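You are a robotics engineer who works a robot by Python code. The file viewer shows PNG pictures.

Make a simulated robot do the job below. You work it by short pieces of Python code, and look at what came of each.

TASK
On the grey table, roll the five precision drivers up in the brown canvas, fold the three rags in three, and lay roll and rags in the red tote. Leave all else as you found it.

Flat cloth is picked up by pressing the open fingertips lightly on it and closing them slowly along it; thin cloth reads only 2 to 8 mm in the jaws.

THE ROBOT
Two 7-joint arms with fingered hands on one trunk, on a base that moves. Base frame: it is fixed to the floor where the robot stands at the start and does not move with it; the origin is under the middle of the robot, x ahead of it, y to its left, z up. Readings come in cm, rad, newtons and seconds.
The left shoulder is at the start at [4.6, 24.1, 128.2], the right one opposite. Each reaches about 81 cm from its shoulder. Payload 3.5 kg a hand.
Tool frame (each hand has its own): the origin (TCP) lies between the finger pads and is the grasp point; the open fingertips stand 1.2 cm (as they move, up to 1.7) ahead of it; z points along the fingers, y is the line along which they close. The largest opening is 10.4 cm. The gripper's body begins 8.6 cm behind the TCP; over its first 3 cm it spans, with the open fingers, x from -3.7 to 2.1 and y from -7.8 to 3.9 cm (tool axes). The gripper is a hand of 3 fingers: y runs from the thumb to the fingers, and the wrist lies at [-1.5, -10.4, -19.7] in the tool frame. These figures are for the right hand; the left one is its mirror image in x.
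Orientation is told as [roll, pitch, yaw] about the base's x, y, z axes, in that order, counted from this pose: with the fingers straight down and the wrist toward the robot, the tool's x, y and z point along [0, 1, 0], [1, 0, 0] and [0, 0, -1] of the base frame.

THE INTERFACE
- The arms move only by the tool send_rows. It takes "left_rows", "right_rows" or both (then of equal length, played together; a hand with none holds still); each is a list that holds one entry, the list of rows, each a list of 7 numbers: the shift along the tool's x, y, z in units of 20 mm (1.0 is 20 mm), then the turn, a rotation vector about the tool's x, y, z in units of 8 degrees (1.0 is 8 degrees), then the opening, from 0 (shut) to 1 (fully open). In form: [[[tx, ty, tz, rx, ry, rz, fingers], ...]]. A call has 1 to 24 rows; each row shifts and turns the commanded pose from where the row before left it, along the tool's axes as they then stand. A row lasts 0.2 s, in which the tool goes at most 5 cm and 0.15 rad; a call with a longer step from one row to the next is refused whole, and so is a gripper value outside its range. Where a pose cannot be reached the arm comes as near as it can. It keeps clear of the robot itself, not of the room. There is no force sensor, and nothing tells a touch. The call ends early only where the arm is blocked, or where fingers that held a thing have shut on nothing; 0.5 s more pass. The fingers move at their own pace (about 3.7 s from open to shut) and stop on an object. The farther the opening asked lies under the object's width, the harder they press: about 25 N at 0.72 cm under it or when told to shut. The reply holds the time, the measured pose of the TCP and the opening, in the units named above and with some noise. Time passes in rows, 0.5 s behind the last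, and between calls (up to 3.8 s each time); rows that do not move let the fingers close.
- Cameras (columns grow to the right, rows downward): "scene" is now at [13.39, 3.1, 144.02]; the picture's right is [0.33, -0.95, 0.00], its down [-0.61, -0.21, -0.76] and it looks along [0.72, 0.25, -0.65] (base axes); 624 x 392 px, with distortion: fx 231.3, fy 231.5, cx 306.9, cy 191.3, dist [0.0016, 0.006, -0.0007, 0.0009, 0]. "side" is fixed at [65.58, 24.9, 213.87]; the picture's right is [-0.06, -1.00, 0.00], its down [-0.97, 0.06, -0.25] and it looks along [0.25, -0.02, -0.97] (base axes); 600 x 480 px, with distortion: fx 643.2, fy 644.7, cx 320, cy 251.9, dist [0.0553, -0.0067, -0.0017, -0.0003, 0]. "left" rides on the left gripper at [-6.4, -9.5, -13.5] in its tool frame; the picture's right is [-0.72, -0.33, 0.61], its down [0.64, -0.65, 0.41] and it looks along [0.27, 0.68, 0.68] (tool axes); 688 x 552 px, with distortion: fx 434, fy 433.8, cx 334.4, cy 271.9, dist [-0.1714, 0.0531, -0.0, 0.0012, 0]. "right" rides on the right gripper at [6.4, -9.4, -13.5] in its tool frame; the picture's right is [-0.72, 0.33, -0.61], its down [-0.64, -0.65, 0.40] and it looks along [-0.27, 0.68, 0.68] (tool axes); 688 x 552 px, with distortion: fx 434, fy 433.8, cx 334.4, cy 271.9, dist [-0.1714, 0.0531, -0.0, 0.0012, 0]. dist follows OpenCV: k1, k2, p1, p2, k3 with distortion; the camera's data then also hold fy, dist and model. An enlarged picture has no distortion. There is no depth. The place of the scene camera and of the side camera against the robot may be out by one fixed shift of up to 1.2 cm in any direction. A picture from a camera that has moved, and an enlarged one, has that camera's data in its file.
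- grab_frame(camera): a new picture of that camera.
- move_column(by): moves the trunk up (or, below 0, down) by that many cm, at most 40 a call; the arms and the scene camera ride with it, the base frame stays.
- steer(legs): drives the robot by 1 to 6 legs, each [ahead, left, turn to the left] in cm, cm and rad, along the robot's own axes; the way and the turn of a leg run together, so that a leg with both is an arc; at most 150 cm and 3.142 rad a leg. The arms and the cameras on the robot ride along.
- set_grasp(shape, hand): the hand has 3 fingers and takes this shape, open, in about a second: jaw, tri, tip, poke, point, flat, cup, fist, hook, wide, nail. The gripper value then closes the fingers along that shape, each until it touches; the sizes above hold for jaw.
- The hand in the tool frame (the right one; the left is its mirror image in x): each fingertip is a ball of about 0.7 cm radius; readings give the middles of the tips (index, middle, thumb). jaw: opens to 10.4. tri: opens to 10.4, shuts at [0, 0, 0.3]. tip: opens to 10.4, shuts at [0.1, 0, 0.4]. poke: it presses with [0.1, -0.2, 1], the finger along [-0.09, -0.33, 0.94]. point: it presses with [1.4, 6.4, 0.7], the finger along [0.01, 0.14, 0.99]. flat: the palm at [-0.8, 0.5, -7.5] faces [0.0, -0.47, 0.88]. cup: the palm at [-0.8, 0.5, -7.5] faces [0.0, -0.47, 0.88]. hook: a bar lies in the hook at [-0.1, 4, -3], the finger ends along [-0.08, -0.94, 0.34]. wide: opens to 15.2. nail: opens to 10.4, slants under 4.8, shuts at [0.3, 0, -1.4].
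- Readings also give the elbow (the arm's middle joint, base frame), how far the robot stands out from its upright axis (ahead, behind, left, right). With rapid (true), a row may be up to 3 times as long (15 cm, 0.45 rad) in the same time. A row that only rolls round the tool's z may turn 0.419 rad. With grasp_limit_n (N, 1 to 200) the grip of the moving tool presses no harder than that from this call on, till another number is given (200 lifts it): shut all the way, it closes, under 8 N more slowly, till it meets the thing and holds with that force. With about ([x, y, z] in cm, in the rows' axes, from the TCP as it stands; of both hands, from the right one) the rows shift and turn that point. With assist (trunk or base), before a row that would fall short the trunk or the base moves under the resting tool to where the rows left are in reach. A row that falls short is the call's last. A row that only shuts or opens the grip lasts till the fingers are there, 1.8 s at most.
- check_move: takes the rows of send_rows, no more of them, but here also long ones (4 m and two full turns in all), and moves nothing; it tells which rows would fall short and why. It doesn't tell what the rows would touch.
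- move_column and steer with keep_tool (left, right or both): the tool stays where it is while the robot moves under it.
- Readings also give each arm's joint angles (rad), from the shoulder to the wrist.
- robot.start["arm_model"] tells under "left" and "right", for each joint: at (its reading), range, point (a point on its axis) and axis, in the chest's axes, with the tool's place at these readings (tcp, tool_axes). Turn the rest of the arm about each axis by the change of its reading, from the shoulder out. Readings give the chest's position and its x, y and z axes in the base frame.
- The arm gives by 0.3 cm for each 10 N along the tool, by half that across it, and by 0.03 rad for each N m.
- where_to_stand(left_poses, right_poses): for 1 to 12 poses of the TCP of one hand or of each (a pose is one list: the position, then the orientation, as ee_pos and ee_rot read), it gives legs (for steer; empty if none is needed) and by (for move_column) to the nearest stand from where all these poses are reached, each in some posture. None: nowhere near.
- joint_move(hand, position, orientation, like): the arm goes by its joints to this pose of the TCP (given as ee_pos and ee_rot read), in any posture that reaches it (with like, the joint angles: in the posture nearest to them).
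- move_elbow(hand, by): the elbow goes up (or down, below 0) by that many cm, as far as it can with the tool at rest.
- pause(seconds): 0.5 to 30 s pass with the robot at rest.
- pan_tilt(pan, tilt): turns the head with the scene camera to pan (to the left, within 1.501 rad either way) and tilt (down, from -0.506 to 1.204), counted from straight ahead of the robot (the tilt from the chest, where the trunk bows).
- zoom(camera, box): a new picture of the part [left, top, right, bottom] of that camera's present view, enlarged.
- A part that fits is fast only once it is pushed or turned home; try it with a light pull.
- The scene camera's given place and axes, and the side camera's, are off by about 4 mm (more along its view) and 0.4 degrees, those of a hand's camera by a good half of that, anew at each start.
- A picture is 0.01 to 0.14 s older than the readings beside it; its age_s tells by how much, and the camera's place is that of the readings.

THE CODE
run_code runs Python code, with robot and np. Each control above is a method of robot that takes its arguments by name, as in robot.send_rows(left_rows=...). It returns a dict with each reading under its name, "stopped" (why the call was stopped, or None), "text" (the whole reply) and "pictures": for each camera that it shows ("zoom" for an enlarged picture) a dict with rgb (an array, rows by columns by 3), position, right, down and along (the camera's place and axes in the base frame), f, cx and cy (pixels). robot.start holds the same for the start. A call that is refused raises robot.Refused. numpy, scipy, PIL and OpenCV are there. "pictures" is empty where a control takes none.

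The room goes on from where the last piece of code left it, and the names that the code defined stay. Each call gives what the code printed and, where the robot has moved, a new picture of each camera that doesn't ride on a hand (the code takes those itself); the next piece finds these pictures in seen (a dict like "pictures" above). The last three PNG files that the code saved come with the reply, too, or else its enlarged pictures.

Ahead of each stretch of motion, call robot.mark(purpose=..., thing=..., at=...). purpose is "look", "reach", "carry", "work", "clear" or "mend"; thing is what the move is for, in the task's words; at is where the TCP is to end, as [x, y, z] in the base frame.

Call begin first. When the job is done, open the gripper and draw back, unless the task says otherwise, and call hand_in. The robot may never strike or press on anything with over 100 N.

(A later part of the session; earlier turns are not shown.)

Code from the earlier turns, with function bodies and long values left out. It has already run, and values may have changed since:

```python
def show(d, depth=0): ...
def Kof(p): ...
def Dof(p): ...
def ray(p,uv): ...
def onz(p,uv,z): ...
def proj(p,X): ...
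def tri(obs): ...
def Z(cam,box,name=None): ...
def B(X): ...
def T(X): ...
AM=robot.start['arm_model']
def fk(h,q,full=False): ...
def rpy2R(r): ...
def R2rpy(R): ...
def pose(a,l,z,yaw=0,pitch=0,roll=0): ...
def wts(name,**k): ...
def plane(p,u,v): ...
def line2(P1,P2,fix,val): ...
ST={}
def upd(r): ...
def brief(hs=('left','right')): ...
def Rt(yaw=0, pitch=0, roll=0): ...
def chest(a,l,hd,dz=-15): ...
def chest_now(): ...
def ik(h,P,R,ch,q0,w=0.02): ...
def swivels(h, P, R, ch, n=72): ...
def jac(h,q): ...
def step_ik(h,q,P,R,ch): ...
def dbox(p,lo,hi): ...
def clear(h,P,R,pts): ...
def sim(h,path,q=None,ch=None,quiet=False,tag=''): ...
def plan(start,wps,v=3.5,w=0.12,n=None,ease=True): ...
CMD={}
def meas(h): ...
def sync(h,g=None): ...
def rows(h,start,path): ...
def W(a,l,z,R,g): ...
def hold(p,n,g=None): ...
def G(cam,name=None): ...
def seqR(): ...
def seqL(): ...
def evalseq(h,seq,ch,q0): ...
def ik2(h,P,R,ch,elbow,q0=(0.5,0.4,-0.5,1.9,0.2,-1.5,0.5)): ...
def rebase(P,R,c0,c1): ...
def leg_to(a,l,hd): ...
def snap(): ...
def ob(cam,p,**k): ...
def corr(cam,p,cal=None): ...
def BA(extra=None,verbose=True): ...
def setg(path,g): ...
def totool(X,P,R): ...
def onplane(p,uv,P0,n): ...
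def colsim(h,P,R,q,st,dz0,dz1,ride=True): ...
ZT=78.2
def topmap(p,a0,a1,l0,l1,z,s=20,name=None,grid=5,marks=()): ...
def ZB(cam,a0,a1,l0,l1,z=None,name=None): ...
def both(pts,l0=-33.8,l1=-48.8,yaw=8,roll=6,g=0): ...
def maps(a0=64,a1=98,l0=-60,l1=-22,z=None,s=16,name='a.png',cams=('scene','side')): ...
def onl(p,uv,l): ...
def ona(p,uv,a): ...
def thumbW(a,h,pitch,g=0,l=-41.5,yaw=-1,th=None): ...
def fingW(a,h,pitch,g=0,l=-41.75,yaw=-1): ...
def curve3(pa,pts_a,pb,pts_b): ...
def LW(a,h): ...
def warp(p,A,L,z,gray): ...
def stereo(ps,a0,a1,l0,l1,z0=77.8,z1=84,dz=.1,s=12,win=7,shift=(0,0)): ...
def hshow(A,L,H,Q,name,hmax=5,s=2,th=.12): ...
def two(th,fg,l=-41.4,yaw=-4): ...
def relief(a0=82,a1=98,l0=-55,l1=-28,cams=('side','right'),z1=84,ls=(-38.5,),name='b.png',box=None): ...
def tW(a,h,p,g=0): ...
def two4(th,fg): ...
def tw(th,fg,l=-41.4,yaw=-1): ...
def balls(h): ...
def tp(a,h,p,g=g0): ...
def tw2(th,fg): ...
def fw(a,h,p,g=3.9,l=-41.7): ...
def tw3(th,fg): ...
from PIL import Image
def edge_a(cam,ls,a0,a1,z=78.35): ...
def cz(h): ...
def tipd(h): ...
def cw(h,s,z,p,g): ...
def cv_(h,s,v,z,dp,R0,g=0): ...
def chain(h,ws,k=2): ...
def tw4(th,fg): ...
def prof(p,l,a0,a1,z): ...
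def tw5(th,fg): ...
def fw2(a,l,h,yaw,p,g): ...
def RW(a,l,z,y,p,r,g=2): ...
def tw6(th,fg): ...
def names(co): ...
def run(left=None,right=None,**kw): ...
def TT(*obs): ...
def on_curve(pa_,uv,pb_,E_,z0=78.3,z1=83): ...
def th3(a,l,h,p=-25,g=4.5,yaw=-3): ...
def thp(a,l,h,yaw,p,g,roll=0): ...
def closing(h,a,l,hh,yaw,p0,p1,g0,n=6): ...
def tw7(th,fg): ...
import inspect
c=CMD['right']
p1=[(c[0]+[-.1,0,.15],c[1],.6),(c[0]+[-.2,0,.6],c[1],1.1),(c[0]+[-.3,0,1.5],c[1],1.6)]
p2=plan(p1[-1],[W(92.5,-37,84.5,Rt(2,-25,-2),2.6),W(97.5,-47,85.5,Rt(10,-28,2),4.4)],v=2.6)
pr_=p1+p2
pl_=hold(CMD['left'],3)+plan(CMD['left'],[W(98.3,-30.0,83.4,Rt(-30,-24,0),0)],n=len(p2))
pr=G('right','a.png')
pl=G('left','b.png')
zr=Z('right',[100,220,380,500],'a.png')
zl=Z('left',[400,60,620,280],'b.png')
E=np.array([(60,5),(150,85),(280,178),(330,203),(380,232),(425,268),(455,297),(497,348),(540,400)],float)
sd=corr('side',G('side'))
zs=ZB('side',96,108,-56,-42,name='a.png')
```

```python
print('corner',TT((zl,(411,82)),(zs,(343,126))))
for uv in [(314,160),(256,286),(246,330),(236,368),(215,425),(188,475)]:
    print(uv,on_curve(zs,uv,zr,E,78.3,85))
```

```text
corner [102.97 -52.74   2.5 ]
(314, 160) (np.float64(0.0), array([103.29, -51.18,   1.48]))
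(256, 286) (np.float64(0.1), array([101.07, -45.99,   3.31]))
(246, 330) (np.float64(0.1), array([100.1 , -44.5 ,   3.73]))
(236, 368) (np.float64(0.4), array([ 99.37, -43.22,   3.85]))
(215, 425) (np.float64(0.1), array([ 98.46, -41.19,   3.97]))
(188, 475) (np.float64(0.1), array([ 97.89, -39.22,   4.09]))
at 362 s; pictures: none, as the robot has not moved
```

```python
w1=thp(99.5,-47.8,1.9,8,-3,4.0,0)
w0=(w1[0]+[0.0,0,2.6],Rt(8,-8,0),4.2)
app=plan(CMD['right'],[w0,w1],v=2.0)
q,e,o,pts=sim('right',app)
print(w1[0], w1[0]+w1[1]@np.array([0,2.7,.4])-[0,0,ZT])
cl=closing('right',99.5,-47.8,1.9,8,-3,-8,4.0,n=8)
fold=plan(cl[-1],[W(98.3,-47.8,82.8,Rt(6,-22,0),0),W(95,-47.8,83.6,Rt(4,-38,0),0),W(91.4,-47.8,81.6,Rt(2,-48,0),0)],v=1.5)
sim('right',app+cl+fold)
foldl=plan(CMD['left'],[W(95,-30,84.4,Rt(-22,-38,0),0),W(90.5,-30,81.4,Rt(-15,-48,0),0)],n=len(fold))
sim('left',foldl)
for h,p in (('right',fold[-1]),('left',foldl[-1])):
    s=1 if h=='right' else -1
    print(h,'cam',p[0]+p[1]@np.array([6.4*s,-9.4,-13.5]),'wrist',p[0]+p[1]@np.array([-1.5*s,-10.4,-19.7]))
```

```text
right 6 rows err 0.00 lim 0.78(j2) {'wall': 6.2, 'back': 27.4, 'table': 13.2, 'tote': 10.3} q [ 1.35  0.38 -1.66  1.26  0.74 -0.75  0.94] el [ 70. -66. 109.]
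[102.21 -47.42  80.57] [104.9  -47.04   2.12]
 right 23 rows err 0.01 lim 0.68(j4) {'wall': 6.2, 'back': 27.4, 'table': 3.2, 'tote': 5.4} q [ 0.71  0.66 -1.48  1.79 -0.99 -1.03  1.89] el [ 56. -72.  98.]
 left 9 rows err 0.02 lim 0.43(j2) {'wall': 50.6, 'back': 34.5, 'table': 3.0, 'tote': 25.9} q [-0.11  0.03 -0.49  1.82 -1.41 -0.41  1.33] el [48. -6. 89.]
right cam [ 74.86 -41.97  83.65] wrist [ 69.87 -50.05  87.05]
left cam [ 73.08 -31.96  83.45] wrist [ 70.03 -22.96  86.85]
at 362 s; pictures: none, as the robot has not moved
```

```python
robot.mark(purpose='reach',thing='far edge of the brown canvas',at=B(w1[0]).tolist())
run(right=app);brief(['right']);print(balls('right'))
pr=G('right','a.png');pl=G('left','b.png')
```

```text
right at [102.25 -47.48  80.47] err [ 0.04 -0.06 -0.1 ] rot [ 0.2 -0.1  0.2] w 4.11
right T [102.25 -47.48  80.47] rpy [ 0.2 -3.1  8.2] w 4.11 elbow [ 70. -66. 109.] q [1.353, 0.38, -1.663, 1.248, 0.747, -0.737, 0.932] tips [[0.62, 2.73, 0.39], [-1.16, 2.76, 0.44], [0.01, -2.84, 0.24]]
t 363.7 base [ 42.54 -28.31] -10.0 chest [ 46.98 -29.26 119.47] bow 7.9 out [69.0, 24.0, 42.0, 39.0] stopped None
[[104.88, -46.47, 2.03], [105.16, -48.22, 1.98], [99.45, -47.87, 1.88]]
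at 364 s; pictures: scene, side, a.png, b.png
```

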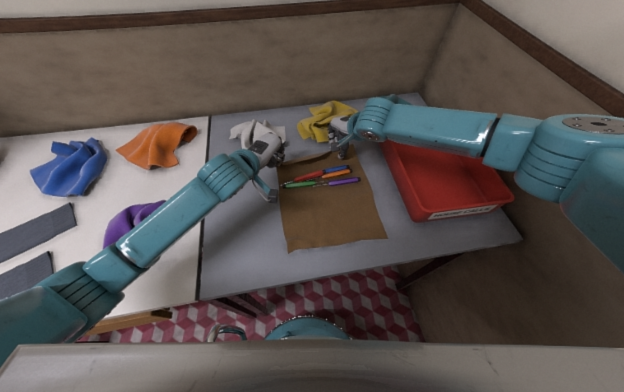

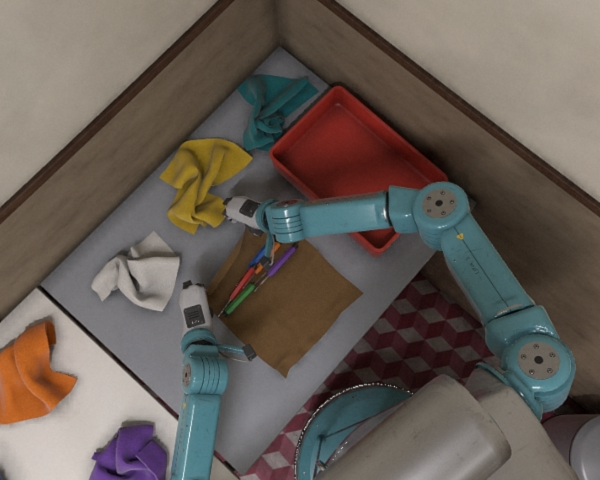

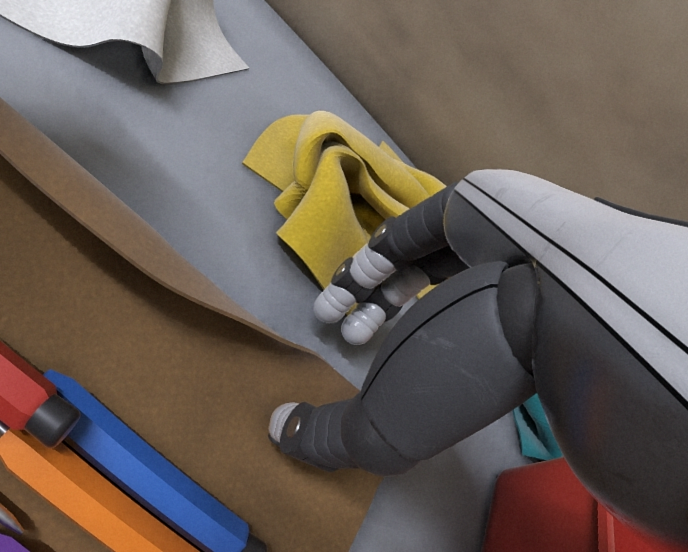

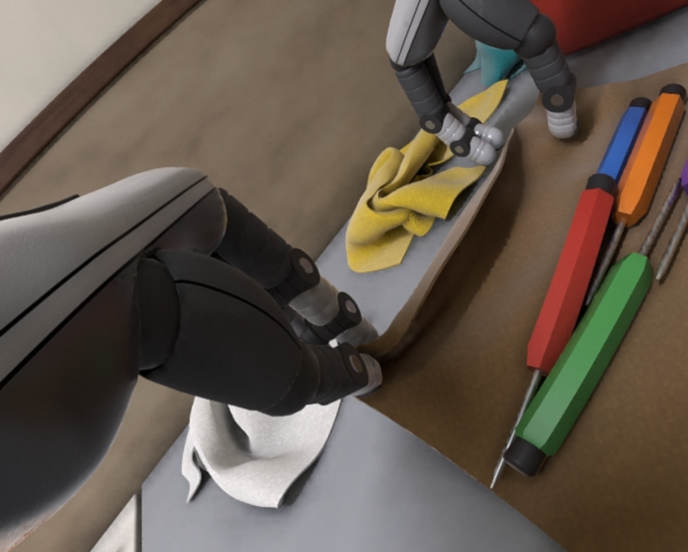

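```python
ps=maps(84,104,-56,-24,z=79,s=24,name='m.png')
zl=Z('left',[440,330,660,552],'b.png')
zr=Z('right',[0,300,290,552],'a.png')
```

```text
at 366 s; pictures: m.png, b.png, a.png
```

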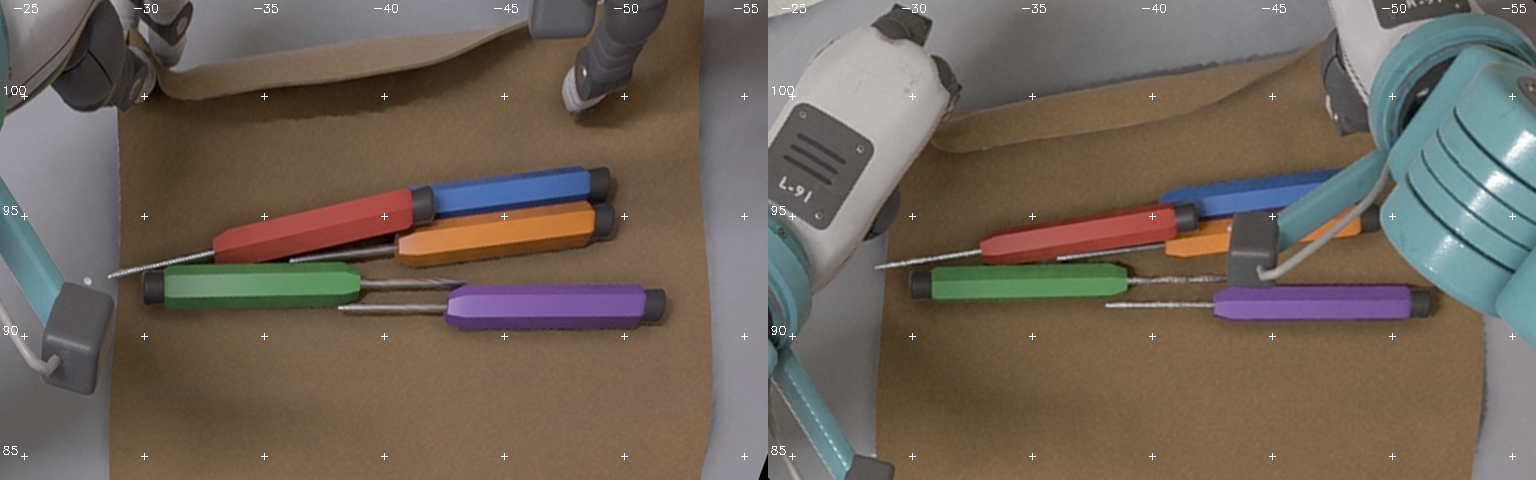

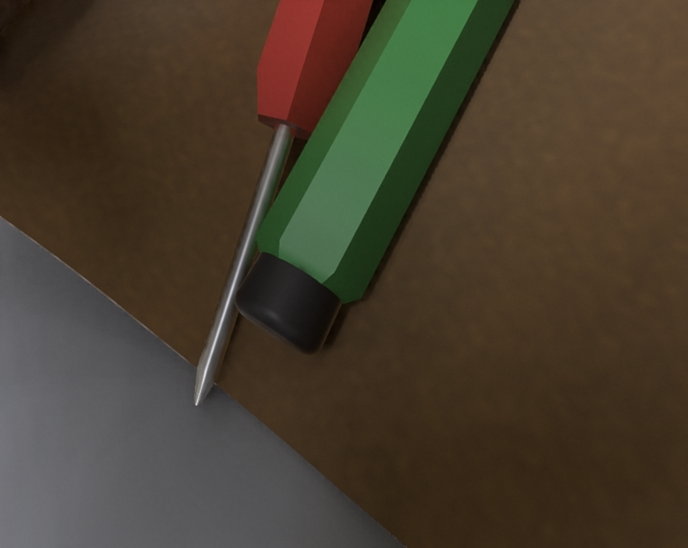

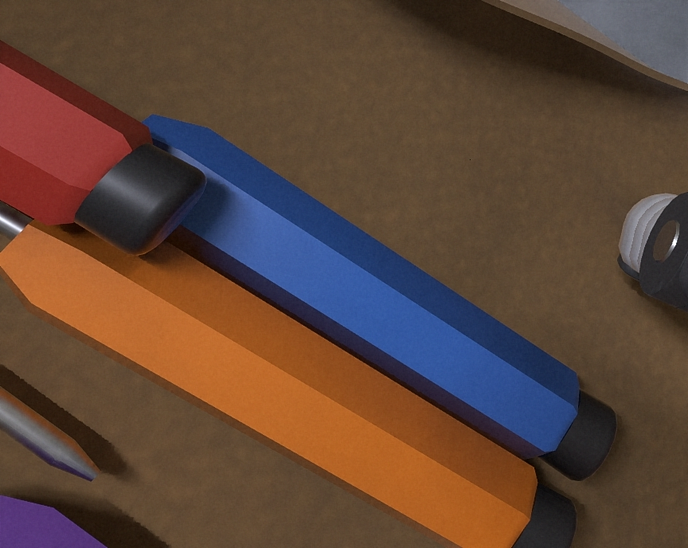

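```python
ps=maps(84,104,-56,-24,z=79,s=24,name='m.png')
zl=Z('left',[440,100,688,400],'b.png')
zr=Z('right',[0,300,200,500],'a.png')
```

```text
at 366 s; pictures: m.png, b.png, a.png
```

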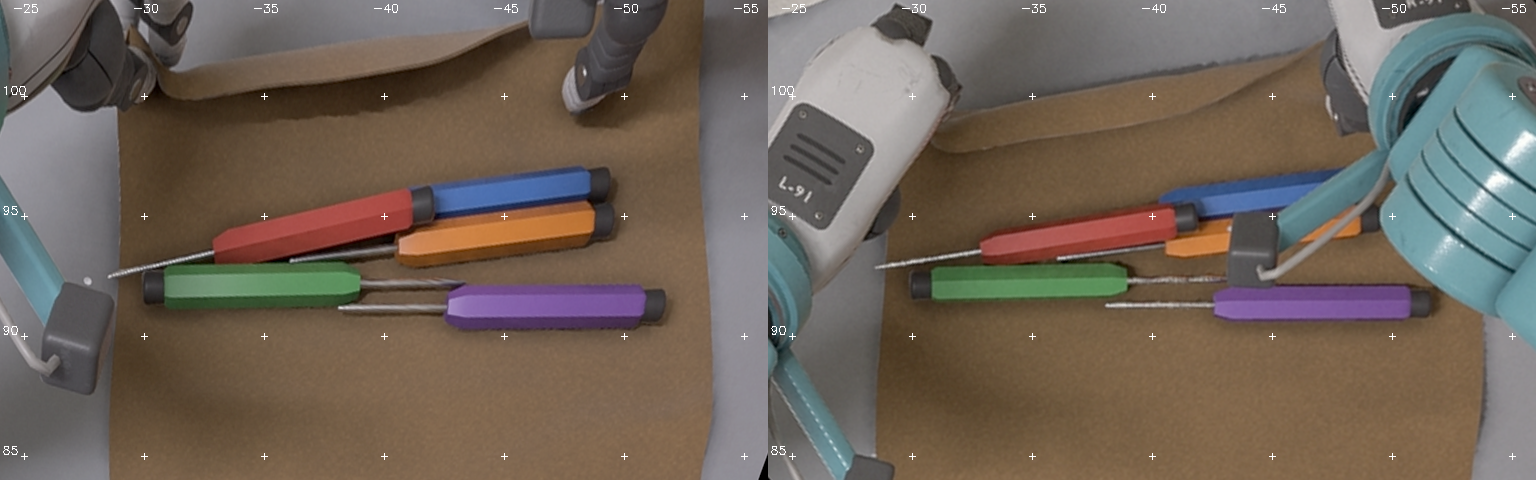

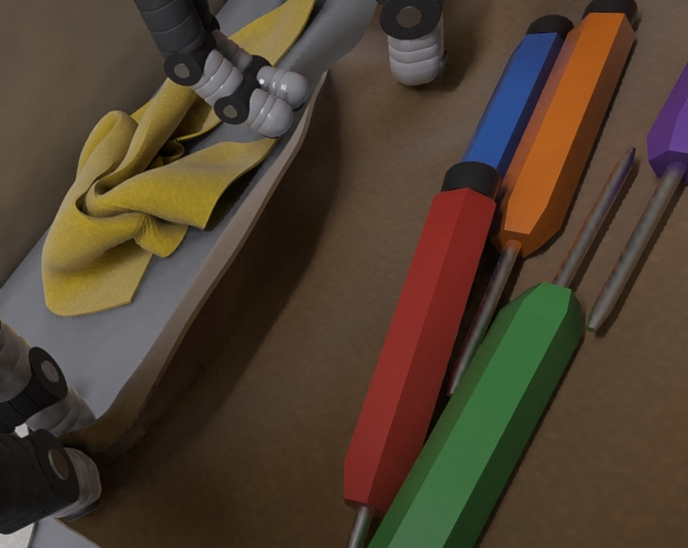

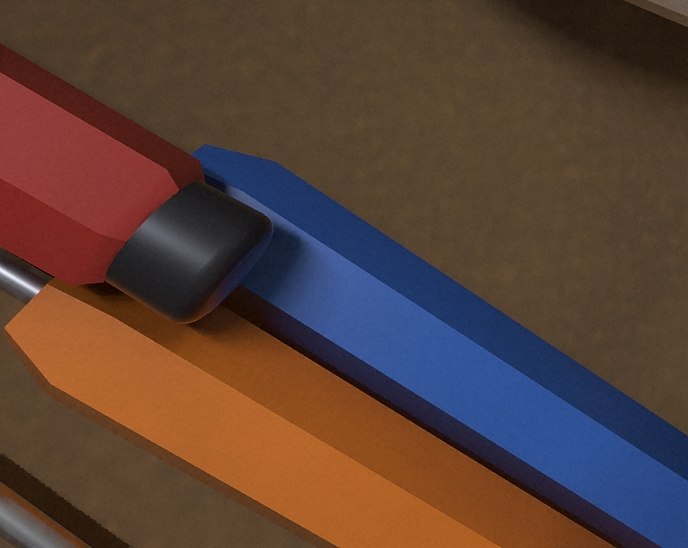

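```python
pl2=G('left');pr2=G('right')
A=np.hstack([pl['rgb'][60:520,440:],pl2['rgb'][60:520,440:],pr['rgb'][92:552,:290],pr2['rgb'][92:552,:290]])
Image.fromarray(A).resize((A.shape[1]*3//2,A.shape[0]*3//2),Image.LANCZOS).save('a.png')
```

```text
at 366 s; pictures: a.png
```

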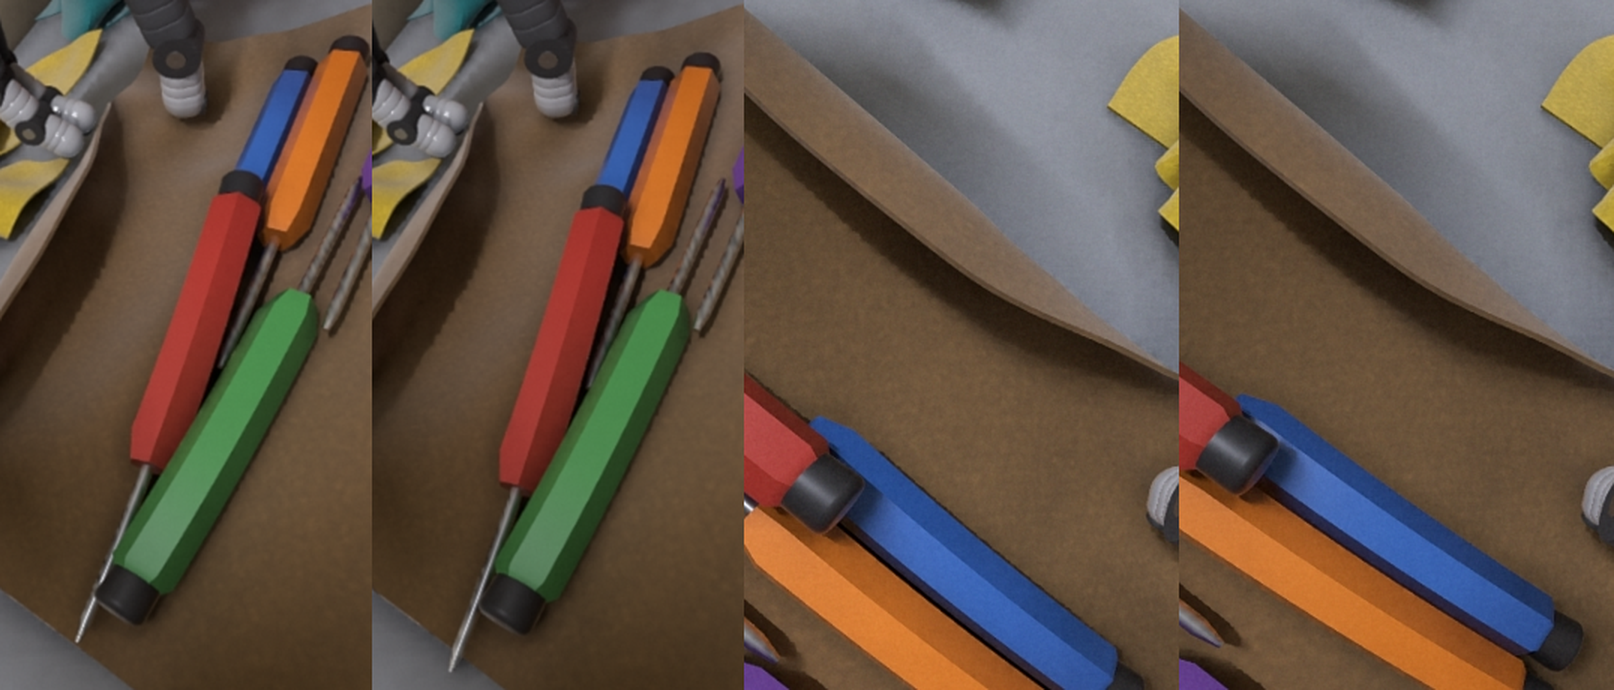

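```python
robot.mark(purpose='mend',thing='red precision driver',at=B([94.5,-38.3,82]).tolist())
c=CMD['right']
pr_=plan(c,[(c[0]+[-1.2,.3,3.6],Rt(8,-3,0),3.4),W(96.5,-41.5,84.2,Rt(9,0,-2),2.6),W(94.5,-38.3,82.3,Rt(9,0,-4),2.6)],v=3.0)
pl_=plan(CMD['left'],[W(99.6,-30.1,80.7,Rt(-42,-20,0),0)],n=4);pl_=pl_+hold(pl_[-1],len(pr_)-4)
sim('right',pr_);sim('left',pl_)
run(left=pl_,right=pr_);brief(['right']);print(tipd('left'))
pr=G('right','a.png');pl=G('left','b.png');ps=maps(84,104,-56,-24,z=79,s=24,name='m.png')
```

```text
right 7 rows err 0.00 lim 0.69(j2) {'wall': 10.7, 'back': 27.7, 'table': 14.8, 'tote': 11.6} q [ 1.37  0.28 -1.7   1.57  0.59 -1.12  1.21] el [ 71. -64. 109.]
 left 7 rows err 0.00 lim 0.73(j4) {'wall': 54.6, 'back': 30.2, 'table': 9.8, 'tote': 30.4} q [ 0.69  0.52 -0.91  1.63  0.4  -0.65  0.41] el [71.  4. 97.]
left at [ 99.6  -30.2   80.67] err [-0.   -0.1  -0.03] rot [-0.2 -0.1  0.1] w 0.0
right at [ 94.45 -38.42  82.19] err [-0.05 -0.12 -0.11] rot [ 0.1 -0.2  0.1] w 2.52
right T [ 94.45 -38.42  82.19] rpy [-3.9 -0.2  9.1] w 2.52 elbow [ 71. -64. 109.] q [1.379, 0.291, -1.714, 1.583, 0.593, -1.112, 1.22] tips [[0.59, 1.94, 0.43], [-1.07, 2.04, 0.37], [0.02, -2.2, 0.31]]
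t 367.6 base [ 42.54 -28.31] -10.0 chest [ 47.02 -29.26 119.34] bow 7.9 out [61.0, 24.0, 45.0, 36.0] stopped None
[1.46 1.55]
at 368 s; pictures: scene, side, a.png, b.png, m.png
```

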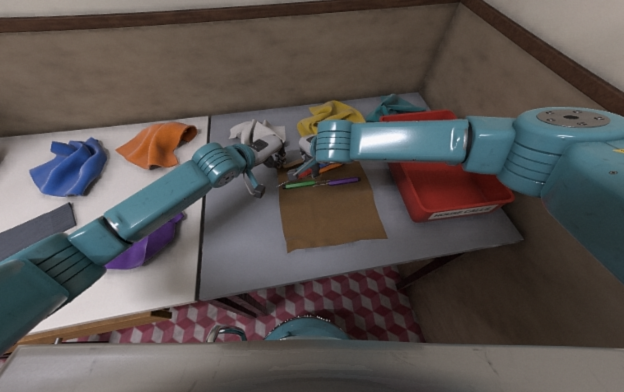

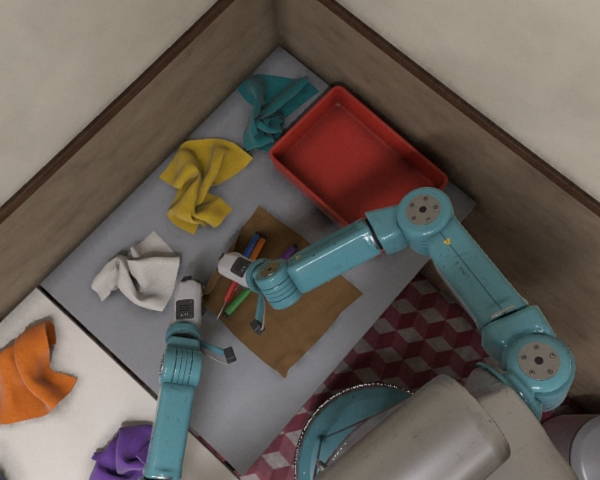

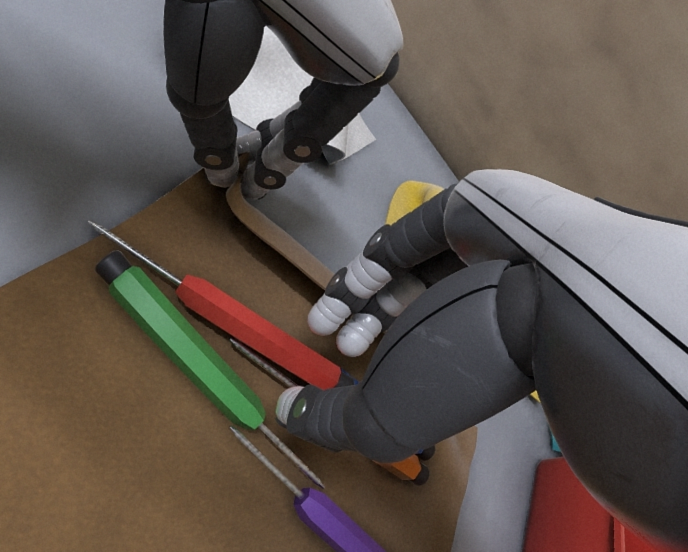

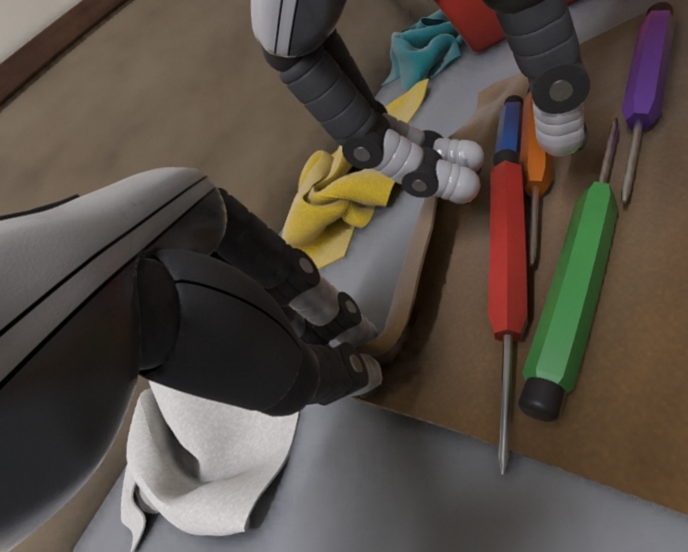

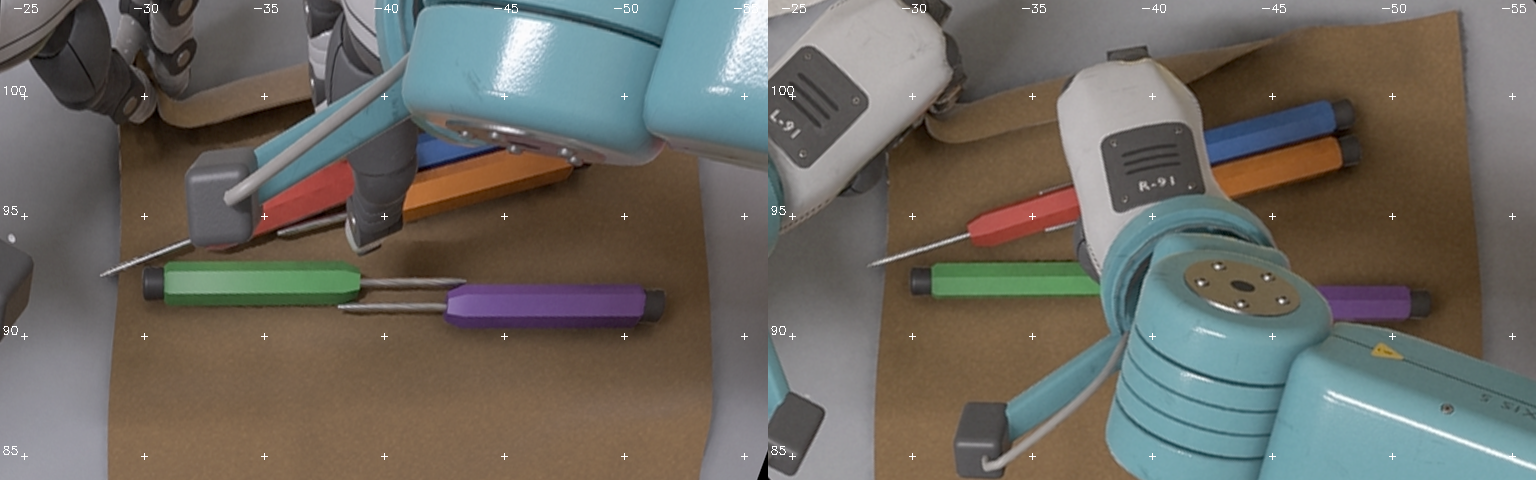

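```python
pr2=G('right','a.png');pl2=G('left','b.png');ps=maps(84,104,-56,-24,z=79,s=24,name='m.png')
print('before',TT((pr,(181,288)),(pl,(508,336))),TT((pr,(346,380)),(pl,(507,158))),TT((pr,(88,221)),(pl,(503,474))))
```

```text
before [ 94.1  -32.79   0.36] [ 96.18 -41.06   2.05] [ 92.85 -28.24   0.03]
at 368 s; pictures: a.png, b.png, m.png
```

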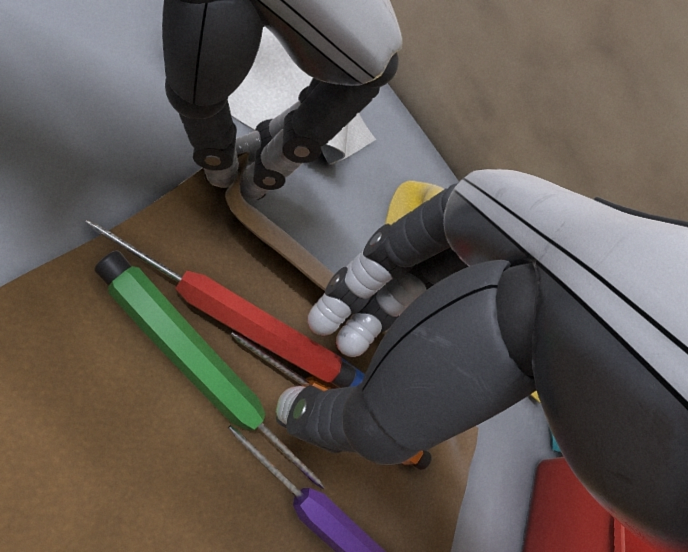

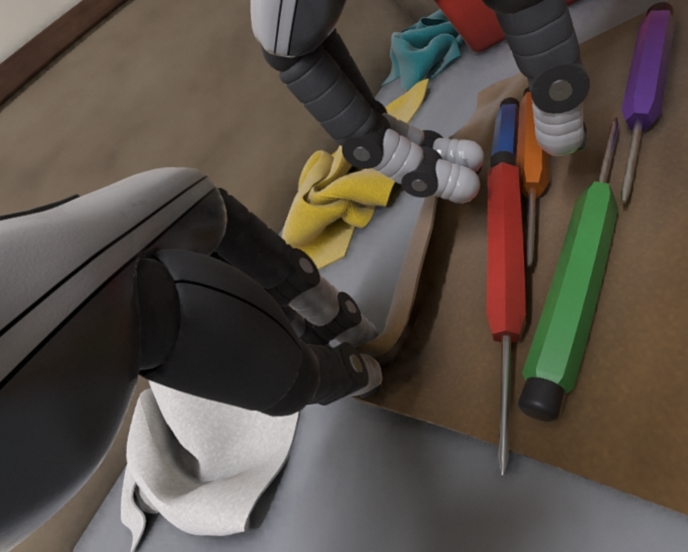

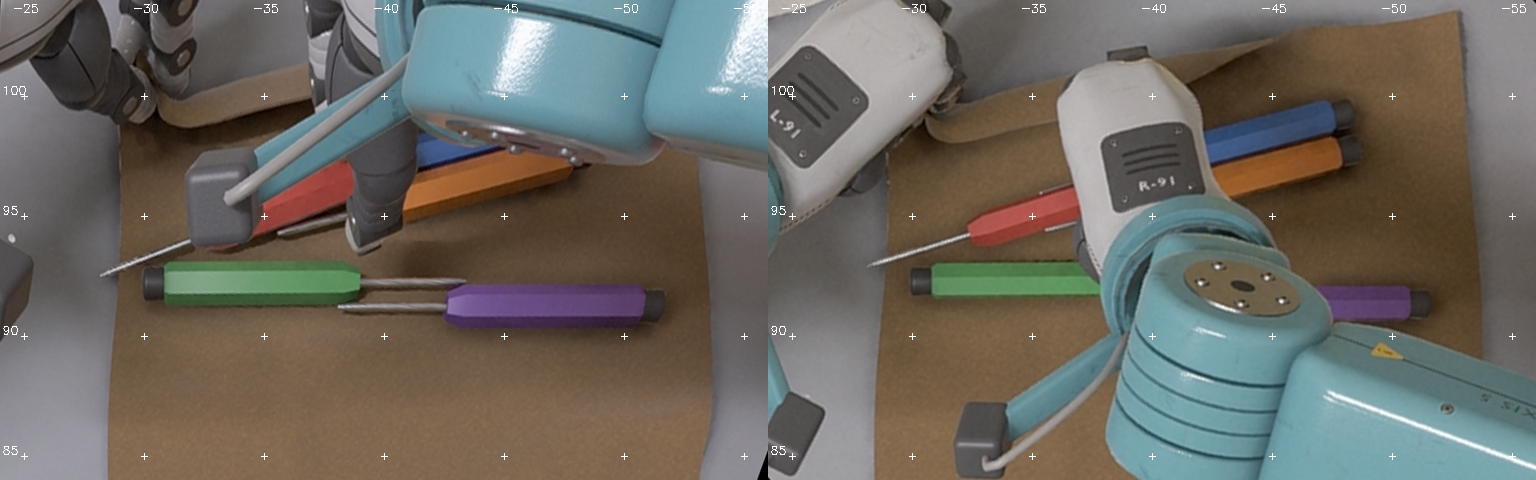

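```python
for j in AM['right']['joints'] if 'joints' in AM['right'] else AM['right']:
    print(j if not isinstance(j,dict) else {k:j[k] for k in j if k in('range','axis','at')})
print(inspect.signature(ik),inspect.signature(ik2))
print(type(AM['right']), list(AM['right'].keys()) if isinstance(AM['right'],dict) else None)
```

```text
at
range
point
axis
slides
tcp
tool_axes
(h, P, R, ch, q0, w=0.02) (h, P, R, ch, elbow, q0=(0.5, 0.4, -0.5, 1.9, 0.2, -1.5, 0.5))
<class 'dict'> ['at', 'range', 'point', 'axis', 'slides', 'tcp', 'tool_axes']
at 368 s; pictures: none, as the robot has not moved
```

```python
print(np.round(AM['right']['range'],2))
g0=W(95.7,-37.5,80.05,Rt(15,0,-8),0)
start=plan(CMD['right'],[g0,W(93,-40,84,Rt(15,0,-4),0)],v=3)
q0,e,o,pts=sim('right',start)
for sgn in (-1,1):
  for pit in (0,15,28):
    q=q0;cur=start[-1];out=[]
    for k in range(1,13):
        f=k/12;yaw=15+f*(-195 if sgn<0 else 165)
        w=W(88,-43,85,Rt(yaw,pit*min(1,2*f),0),0)
        q,e,o,pts=sim('right',plan(cur,[w],v=4,w=.14,ease=False),q,quiet=True);cur=w
        out.append((int(yaw),round(float(e),1),round(o['wall'])))
    print(sgn,pit,out,np.round(q,2),pts[3].round())
```

```text
[[-1.15  2.97]
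 [-0.4   2.57]
 [-2.57  2.57]
 [ 0.03  2.51]
 [-2.86  2.86]
 [-2.01  2.01]
 [-3.    3.  ]]
 right 5 rows err 0.02 lim 0.62(j2) {'wall': 11.9, 'back': 33.3, 'table': 12.1, 'tote': 16.1} q [ 1.42  0.39 -1.72  1.71  0.64 -1.07  1.13] el [ 70. -67. 111.]
-1 0 [(-1, 0.0, 9), (-17, 0.0, 9), (-33, 0.0, 12), (-50, 0.0, 15), (-66, 0.0, 17), (-82, 0.0, 20), (-98, 0.0, 22), (-115, 0.4, 24), (-131, 1.7, 26), (-147, 2.0, 26), (-163, 3.6, 26), (-180, 7.9, 26)] [ 1.46 -0.35 -2.54  0.08  2.49 -1.97  2.97] [ 73. -46. 110.]
-1 15 [(-1, 0.0, 9), (-17, 0.0, 10), (-33, 0.0, 12), (-50, 0.0, 14), (-66, 0.0, 15), (-82, 0.0, 17), (-98, 0.0, 17), (-115, 0.5, 18), (-131, 3.6, 19), (-147, 5.3, 24), (-163, 5.8, 26), (-180, 7.8, 26)] [ 1.35 -0.36  0.74  0.23 -0.72 -1.98  2.97] [ 74. -50. 111.]
-1 28 [(-1, 0.0, 9), (-17, 0.0, 10), (-33, 0.0, 12), (-50, 0.0, 13), (-66, 0.0, 14), (-82, 0.0, 14), (-98, 0.0, 14), (-115, 0.0, 14), (-131, 2.8, 16), (-147, 5.7, 18), (-163, 6.1, 26), (-180, 6.5, 26)] [ 0.44 -0.37 -0.18  1.68 -0.31 -1.98  2.97] [ 58. -44.  93.]
1 0 [(28, 0.0, 6), (42, 0.0, 5), (56, 0.0, 6), (70, 0.0, 6), (83, 0.0, 7), (97, 0.0, 8), (111, 0.0, 10), (125, 0.0, 13), (138, 0.0, 16), (152, 0.0, 19), (166, 0.0, 22), (180, 0.0, 24)] [ 1.5  -0.08 -1.79  0.65  1.95 -1.84 -2.58] [ 74. -53. 112.]
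1 15 [(28, 0.0, 6), (42, 0.0, 6), (56, 0.0, 7), (70, 0.0, 8), (83, 0.0, 9), (97, 0.0, 11), (111, 0.0, 12), (125, 0.0, 13), (138, 0.0, 15), (152, 0.0, 16), (166, 0.0, 17), (180, 0.0, 18)] [ 1.57  0.16 -1.79  1.2   1.82 -1.55 -2.3 ] [ 74. -60. 114.]
1 28 [(28, 0.0, 7), (42, 0.0, 7), (56, 0.0, 8), (70, 0.0, 10), (83, 0.0, 12), (97, 0.0, 14), (111, 0.0, 15), (125, 0.0, 15), (138, 0.0, 15), (152, 0.0, 15), (166, 0.0, 15), (180, 0.0, 15)] [ 1.63  0.26 -1.85  1.5   1.65 -1.34 -2.09] [ 73. -64. 116.]
at 368 s; pictures: none, as the robot has not moved
```

```python
HS=np.array([(-.2,.9,0,1.6),(-.2,3.2,-4,2.4),(-.3,1.3,-8.5,3.0),(-.3,-3.2,-4,1.8),(-.5,-4.8,-8.5,3.0),(-.8,-3,-11,3.5),(-1,-6,-14,3.8),(-1.5,-10.4,-19.7,5.5),(6.6,-9.8,-14,2.1),(3.2,-9,-15,1.3)])
def hpts(h,p):
    S=HS.copy()
    if h=='left': S[:,0]*=-1
    return p[0]+S[:,:3]@p[1].T,S[:,3]
def hh(pL,pR):
    A,ra=hpts('left',pL);Bq,rb=hpts('right',pR)
    D=np.linalg.norm(A[:,None]-Bq[None],axis=2)-ra[:,None]-rb[None];i=np.unravel_index(D.argmin(),D.shape)
    return round(float(D.min()),1),int(i[0]),int(i[1])
def hhp(L_,R_):
    return min(hh(a,b) for a,b in zip(L_,R_))
Lp=W(99.6,-30.1,80.7,Rt(-45,-20,-18),0)
g0=W(95.7,-37.2,80.05,Rt(15,0,-9),0)
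print('now',hh(CMD['left'],CMD['right']),'grip',hh(CMD['left'],g0),hh(Lp,g0))
for pit in (0,6,12):
    wps=[W(95,-37.8,82.5,Rt(16,0,-7),0),W(91,-40,84.5,Rt(45,6,0),0),W(89,-41,85,Rt(90,12,0),0),W(90,-40,84.5,Rt(135,12,0),0),W(93,-36.5,82.8,Rt(175,pit,0),0),W(94,-34.6,80.6,Rt(180,pit,0),0)]
    path=plan(CMD['right'],[g0],n=3)+plan(g0,wps,v=3,w=.135)
    sim('right',path);print(pit,len(path),hhp([Lp]*len(path),path),hh(Lp,path[-1]))
```

```text
now (2.7, 1, 1) grip (0.8, 1, 1) (1.8, 1, 1)
 right 31 rows err 5.49 lim 0.03(j2) {'wall': 10.2, 'back': 20.4, 'table': 12.0, 'tote': 15.8} q [ 1.41 -0.37 -1.77  0.16  1.85 -1.73 -2.74] el [ 73. -46. 111.]
0 31 (0.8, 1, 4) (0.8, 1, 4)
 right 31 rows err 4.12 lim 0.03(j2) {'wall': 10.2, 'back': 21.6, 'table': 12.0, 'tote': 15.9} q [ 1.41 -0.37 -1.79  0.18  1.83 -1.67 -2.73] el [ 73. -45. 111.]
6 31 (1.5, 1, 4) (1.5, 1, 4)
 right 31 rows err 2.10 lim 0.05(j2) {'wall': 10.2, 'back': 22.4, 'table': 12.0, 'tote': 15.9} q [ 1.39 -0.35 -1.57  0.31  1.57 -1.62 -2.66] el [ 73. -45. 110.]
12 31 (1.8, 1, 1) (2.1, 2, 4)
at 368 s; pictures: none, as the robot has not moved
```

```python
Lp=W(99.6,-30.1,80.7,Rt(-45,-20,-14),0)
Rg=Rt(16,0,-8)
g0=W(95.85,-37.3,80.05,Rg,2.9)
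p1=plan(CMD['right'],[W(95.7,-37.4,81.6,Rg,2.9),g0],n=4)
p2=[(g0[0],Rg,g) for g in (2.35,1.8,1.25,0.7,0.2,0,0)]
p3=plan(p2[-1],[W(95.5,-37.6,82.6,Rt(18,0,-6),0)],n=3)
pr_=p1+p2+p3
pl_=plan(CMD['left'],[Lp],n=3);pl_+=hold(pl_[-1],len(pr_)-3)
print(hhp(pl_,pr_))
for pit in (8,14,20):
    wps=[W(91,-40,84.5,Rt(45,6,0),0),W(88,-41,85,Rt(90,12,0),0),W(87,-39,84,Rt(135,14,0),0),W(86,-35.5,82,Rt(175,pit,0),0),W(86,-35,79.7,Rt(180,pit,0),0)]
    path=pr_+plan(pr_[-1],wps,v=3,w=.135)
    sim('right',path);print(pit,len(path),hhp([Lp]*len(path),path))
robot.mark(purpose='mend',thing='red precision driver',at=B(g0[0]).tolist())
run(left=pl_,right=pr_,grasp_limit_n=7);brief(['right']);print(tipd('left'),balls('right'))
pr=G('right','a.png');pl=G('left','b.png');ps=maps(84,104,-56,-24,z=79,s=24,name='m.png')
```

```text
(1.5, 1, 1)
 right 37 rows err 0.02 lim 0.24(j2) {'wall': 10.1, 'back': 27.3, 'table': 12.1, 'tote': 16.2} q [ 1.41 -0.16 -1.78  0.78  1.83 -1.61 -2.38] el [ 73. -51. 110.]
8 37 (1.5, 1, 1)
 right 37 rows err 0.02 lim 0.32(j2) {'wall': 10.1, 'back': 29.1, 'table': 12.1, 'tote': 16.2} q [ 1.44 -0.08 -1.8   1.    1.77 -1.5  -2.25] el [ 74. -53. 110.]
14 37 (1.5, 1, 1)
 right 37 rows err 0.02 lim 0.38(j2) {'wall': 10.1, 'back': 29.2, 'table': 12.1, 'tote': 16.2} q [ 1.46 -0.02 -1.83  1.17  1.7  -1.4  -2.14] el [ 74. -55. 111.]
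20 37 (1.5, 1, 1)
left at [ 99.57 -30.16  80.67] err [-0.03 -0.06 -0.03] rot [ 0.  -0.  -0.3] w 0.0
right at [ 95.43 -37.75  82.52] err [-0.07 -0.15 -0.08] rot [ 0.1 -0.1  0.1] w 1.37
right T [ 95.43 -37.75  82.52] rpy [-5.9 -0.1 18.1] w 1.37 elbow [ 72. -64. 110.] q [1.415, 0.276, -1.744, 1.534, 0.656, -1.005, 1.056] tips [[0.57, 1.22, 0.24], [-1.05, 1.32, 0.34], [-0.01, -1.3, 0.17]]
t 372.9 base [ 42.54 -28.31] -10.0 chest [ 47.   -29.25 119.4 ] bow 7.9 out [61.0, 24.0, 47.0, 36.0] stopped None
[1.44 1.34] [[96.42, -36.85, 4.03], [97.02, -38.36, 4.09], [94.2, -38.17, 4.15]]
at 373 s; pictures: scene, side, a.png, b.png, m.png
```

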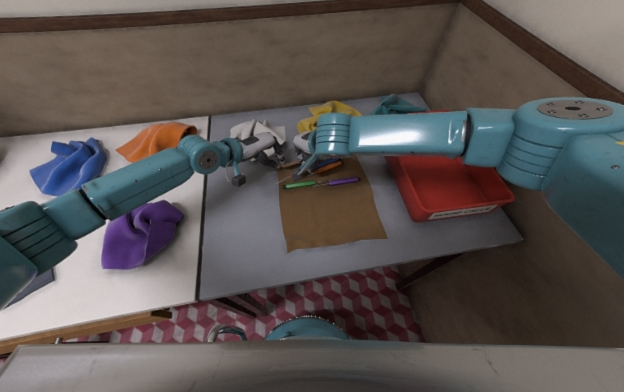

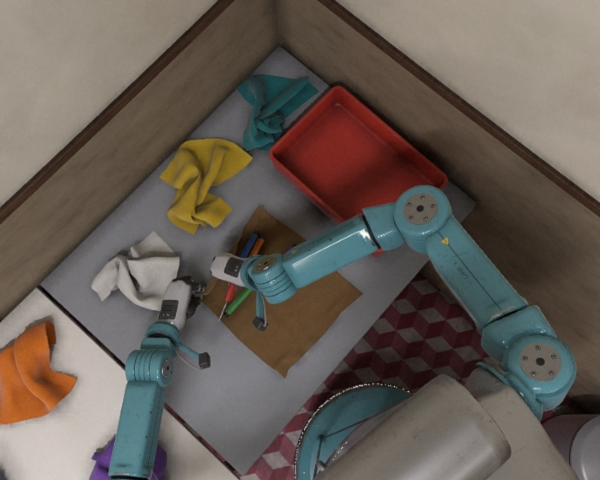

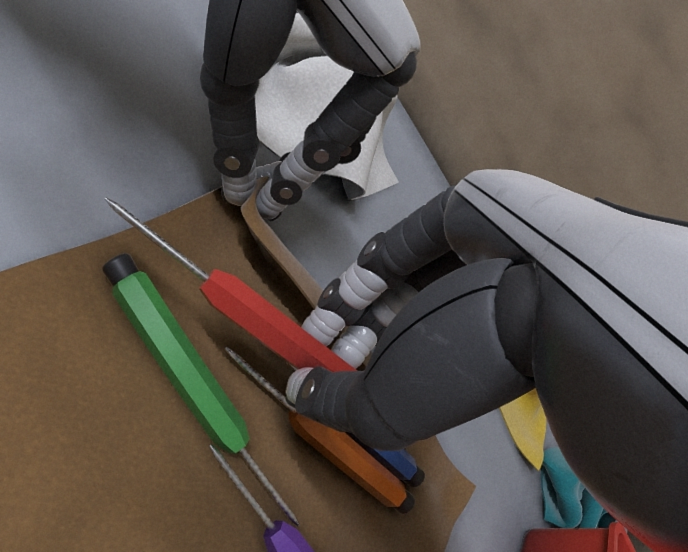

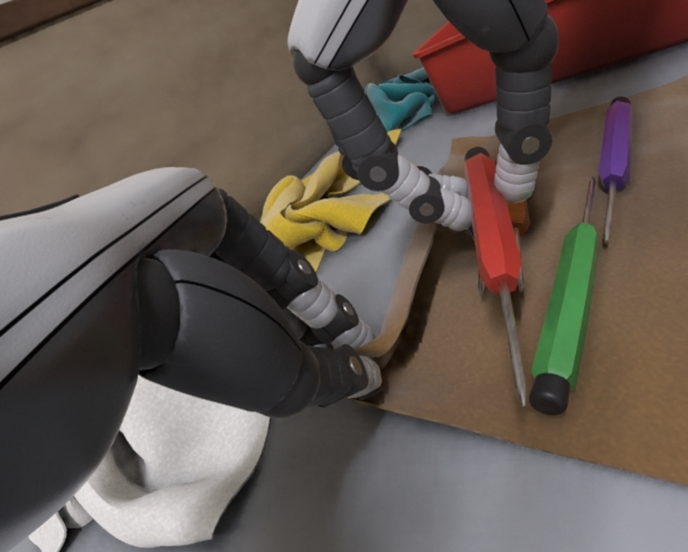

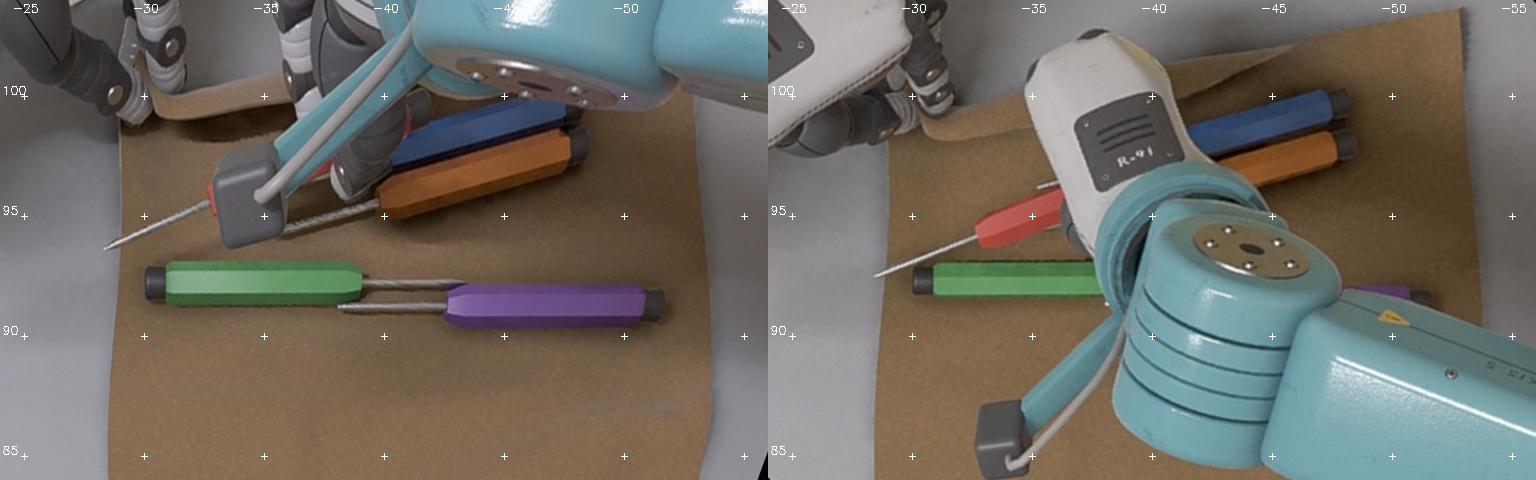

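```python
tp=TT((pr,(106,199)),(pl,(524,406)));sh=TT((pr,(208,279)),(pl,(504,287)));print(tp,sh)
P_,R_=meas('right')
tt=R_.T@(tp+[0,0,ZT]-P_);ss=R_.T@(sh+[0,0,ZT]-P_);print(tt.round(2),ss.round(2))
ax=(ss-tt)/np.linalg.norm(ss-tt);print(ax, 'butt',(tt+13.7*ax).round(2))
wps=[W(91.5,-40,84.5,Rt(45,5,0),0),W(88,-41,85,Rt(90,10,0),0),W(87,-39,84,Rt(135,10,0),0),W(86.2,-36,82,Rt(174,10,-1),0),W(86.2,-35.3,79.9,Rt(180,10,-1),0)]
path=plan(CMD['right'],wps,v=3,w=.14);print(len(path))
Pe,Re,_=path[-1];print('tip',(Pe+Re@tt-[0,0,ZT]).round(2),'butt',(Pe+Re@(tt+13.7*ax)-[0,0,ZT]).round(2),[ (Pe+Re@np.array(t)-[0,0,ZT]).round(2) for t in ST['right_fingertips']])
sim('right',path);print(hhp([CMD['left']]*len(path),path))
print(robot.check_move(right_rows=[rows('right',CMD['right'],path[:24])])['text'])
```

```text
[ 91.77 -28.49   3.17] [ 93.41 -32.75   3.5 ]
[10.   -0.61  0.12] [ 5.43 -0.37  0.26]
[-1.    0.05  0.03] butt [-3.67  0.1   0.54]
22
tip [ 86.85 -45.3    1.51] butt [ 86.18 -31.62   1.21] [array([ 85.04, -35.87,   1.24]), array([ 84.96, -34.24,   1.15]), array([ 87.51, -35.29,   1.76])]
 right 22 rows err 0.02 lim 0.29(j2) {'wall': 10.0, 'back': 27.7, 'table': 14.0, 'tote': 15.7} q [ 1.42 -0.11 -1.78  0.87  1.82 -1.57 -2.35] el [ 74. -52. 110.]
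(2.6, 1, 1)
every row is in reach
right fingertips at the last pose, as now bent (base frame): [[85.6, 34.6, 79.3], [84.4, 35.7, 79.3], [86.9, 36.7, 79.8]]
at 373 s; pictures: scene, side
```

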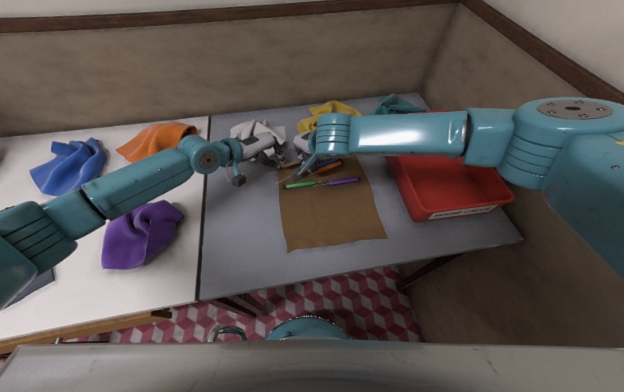

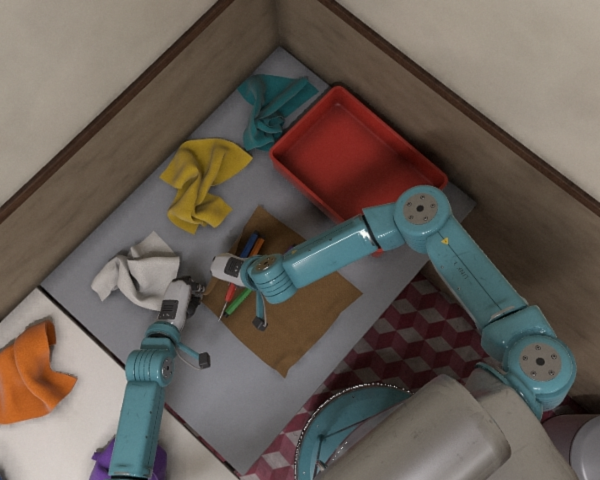

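```python
wps=[W(91.5,-40,84.5,Rt(45,5,0),0),W(88,-41,85,Rt(90,10,0),0),W(87,-39,84,Rt(135,10,0),0),W(86.2,-35.5,81.6,Rt(172,10,-1),0),W(86.2,-34.6,79.75,Rt(177,10,-1),0)]
path=plan(CMD['right'],wps,v=3,w=.135);print(len(path))
robot.mark(purpose='mend',thing='red precision driver',at=B(path[-1][0]).tolist())
run(right=path);brief(['right']);print(balls('right'))
pr=G('right','a.png');pl=G('left','b.png');ps=maps(80,104,-56,-24,z=79,s=24,name='m.png')
```

```text
23
right at [ 86.15 -34.7   79.58] err [-0.05 -0.1  -0.17] rot [ 0.1  0.2 -0. ] w 1.37
right T [ 86.15 -34.7   79.58] rpy [ -1.1   9.8 177. ] w 1.37 elbow [ 73. -52. 109.] q [1.36, -0.117, -1.662, 0.852, 1.709, -1.606, -2.302] tips [[0.57, 1.22, 0.24], [-1.05, 1.32, 0.34], [-0.01, -1.3, 0.17]]
t 378.0 base [ 42.54 -28.31] -10.0 chest [ 47.04 -29.25 119.36] bow 7.9 out [61.0, 24.0, 47.0, 30.0] stopped None
[[84.97, -35.21, 0.93], [84.97, -33.58, 0.84], [87.46, -34.76, 1.43]]
at 378 s; pictures: scene, side, a.png, b.png, m.png
```

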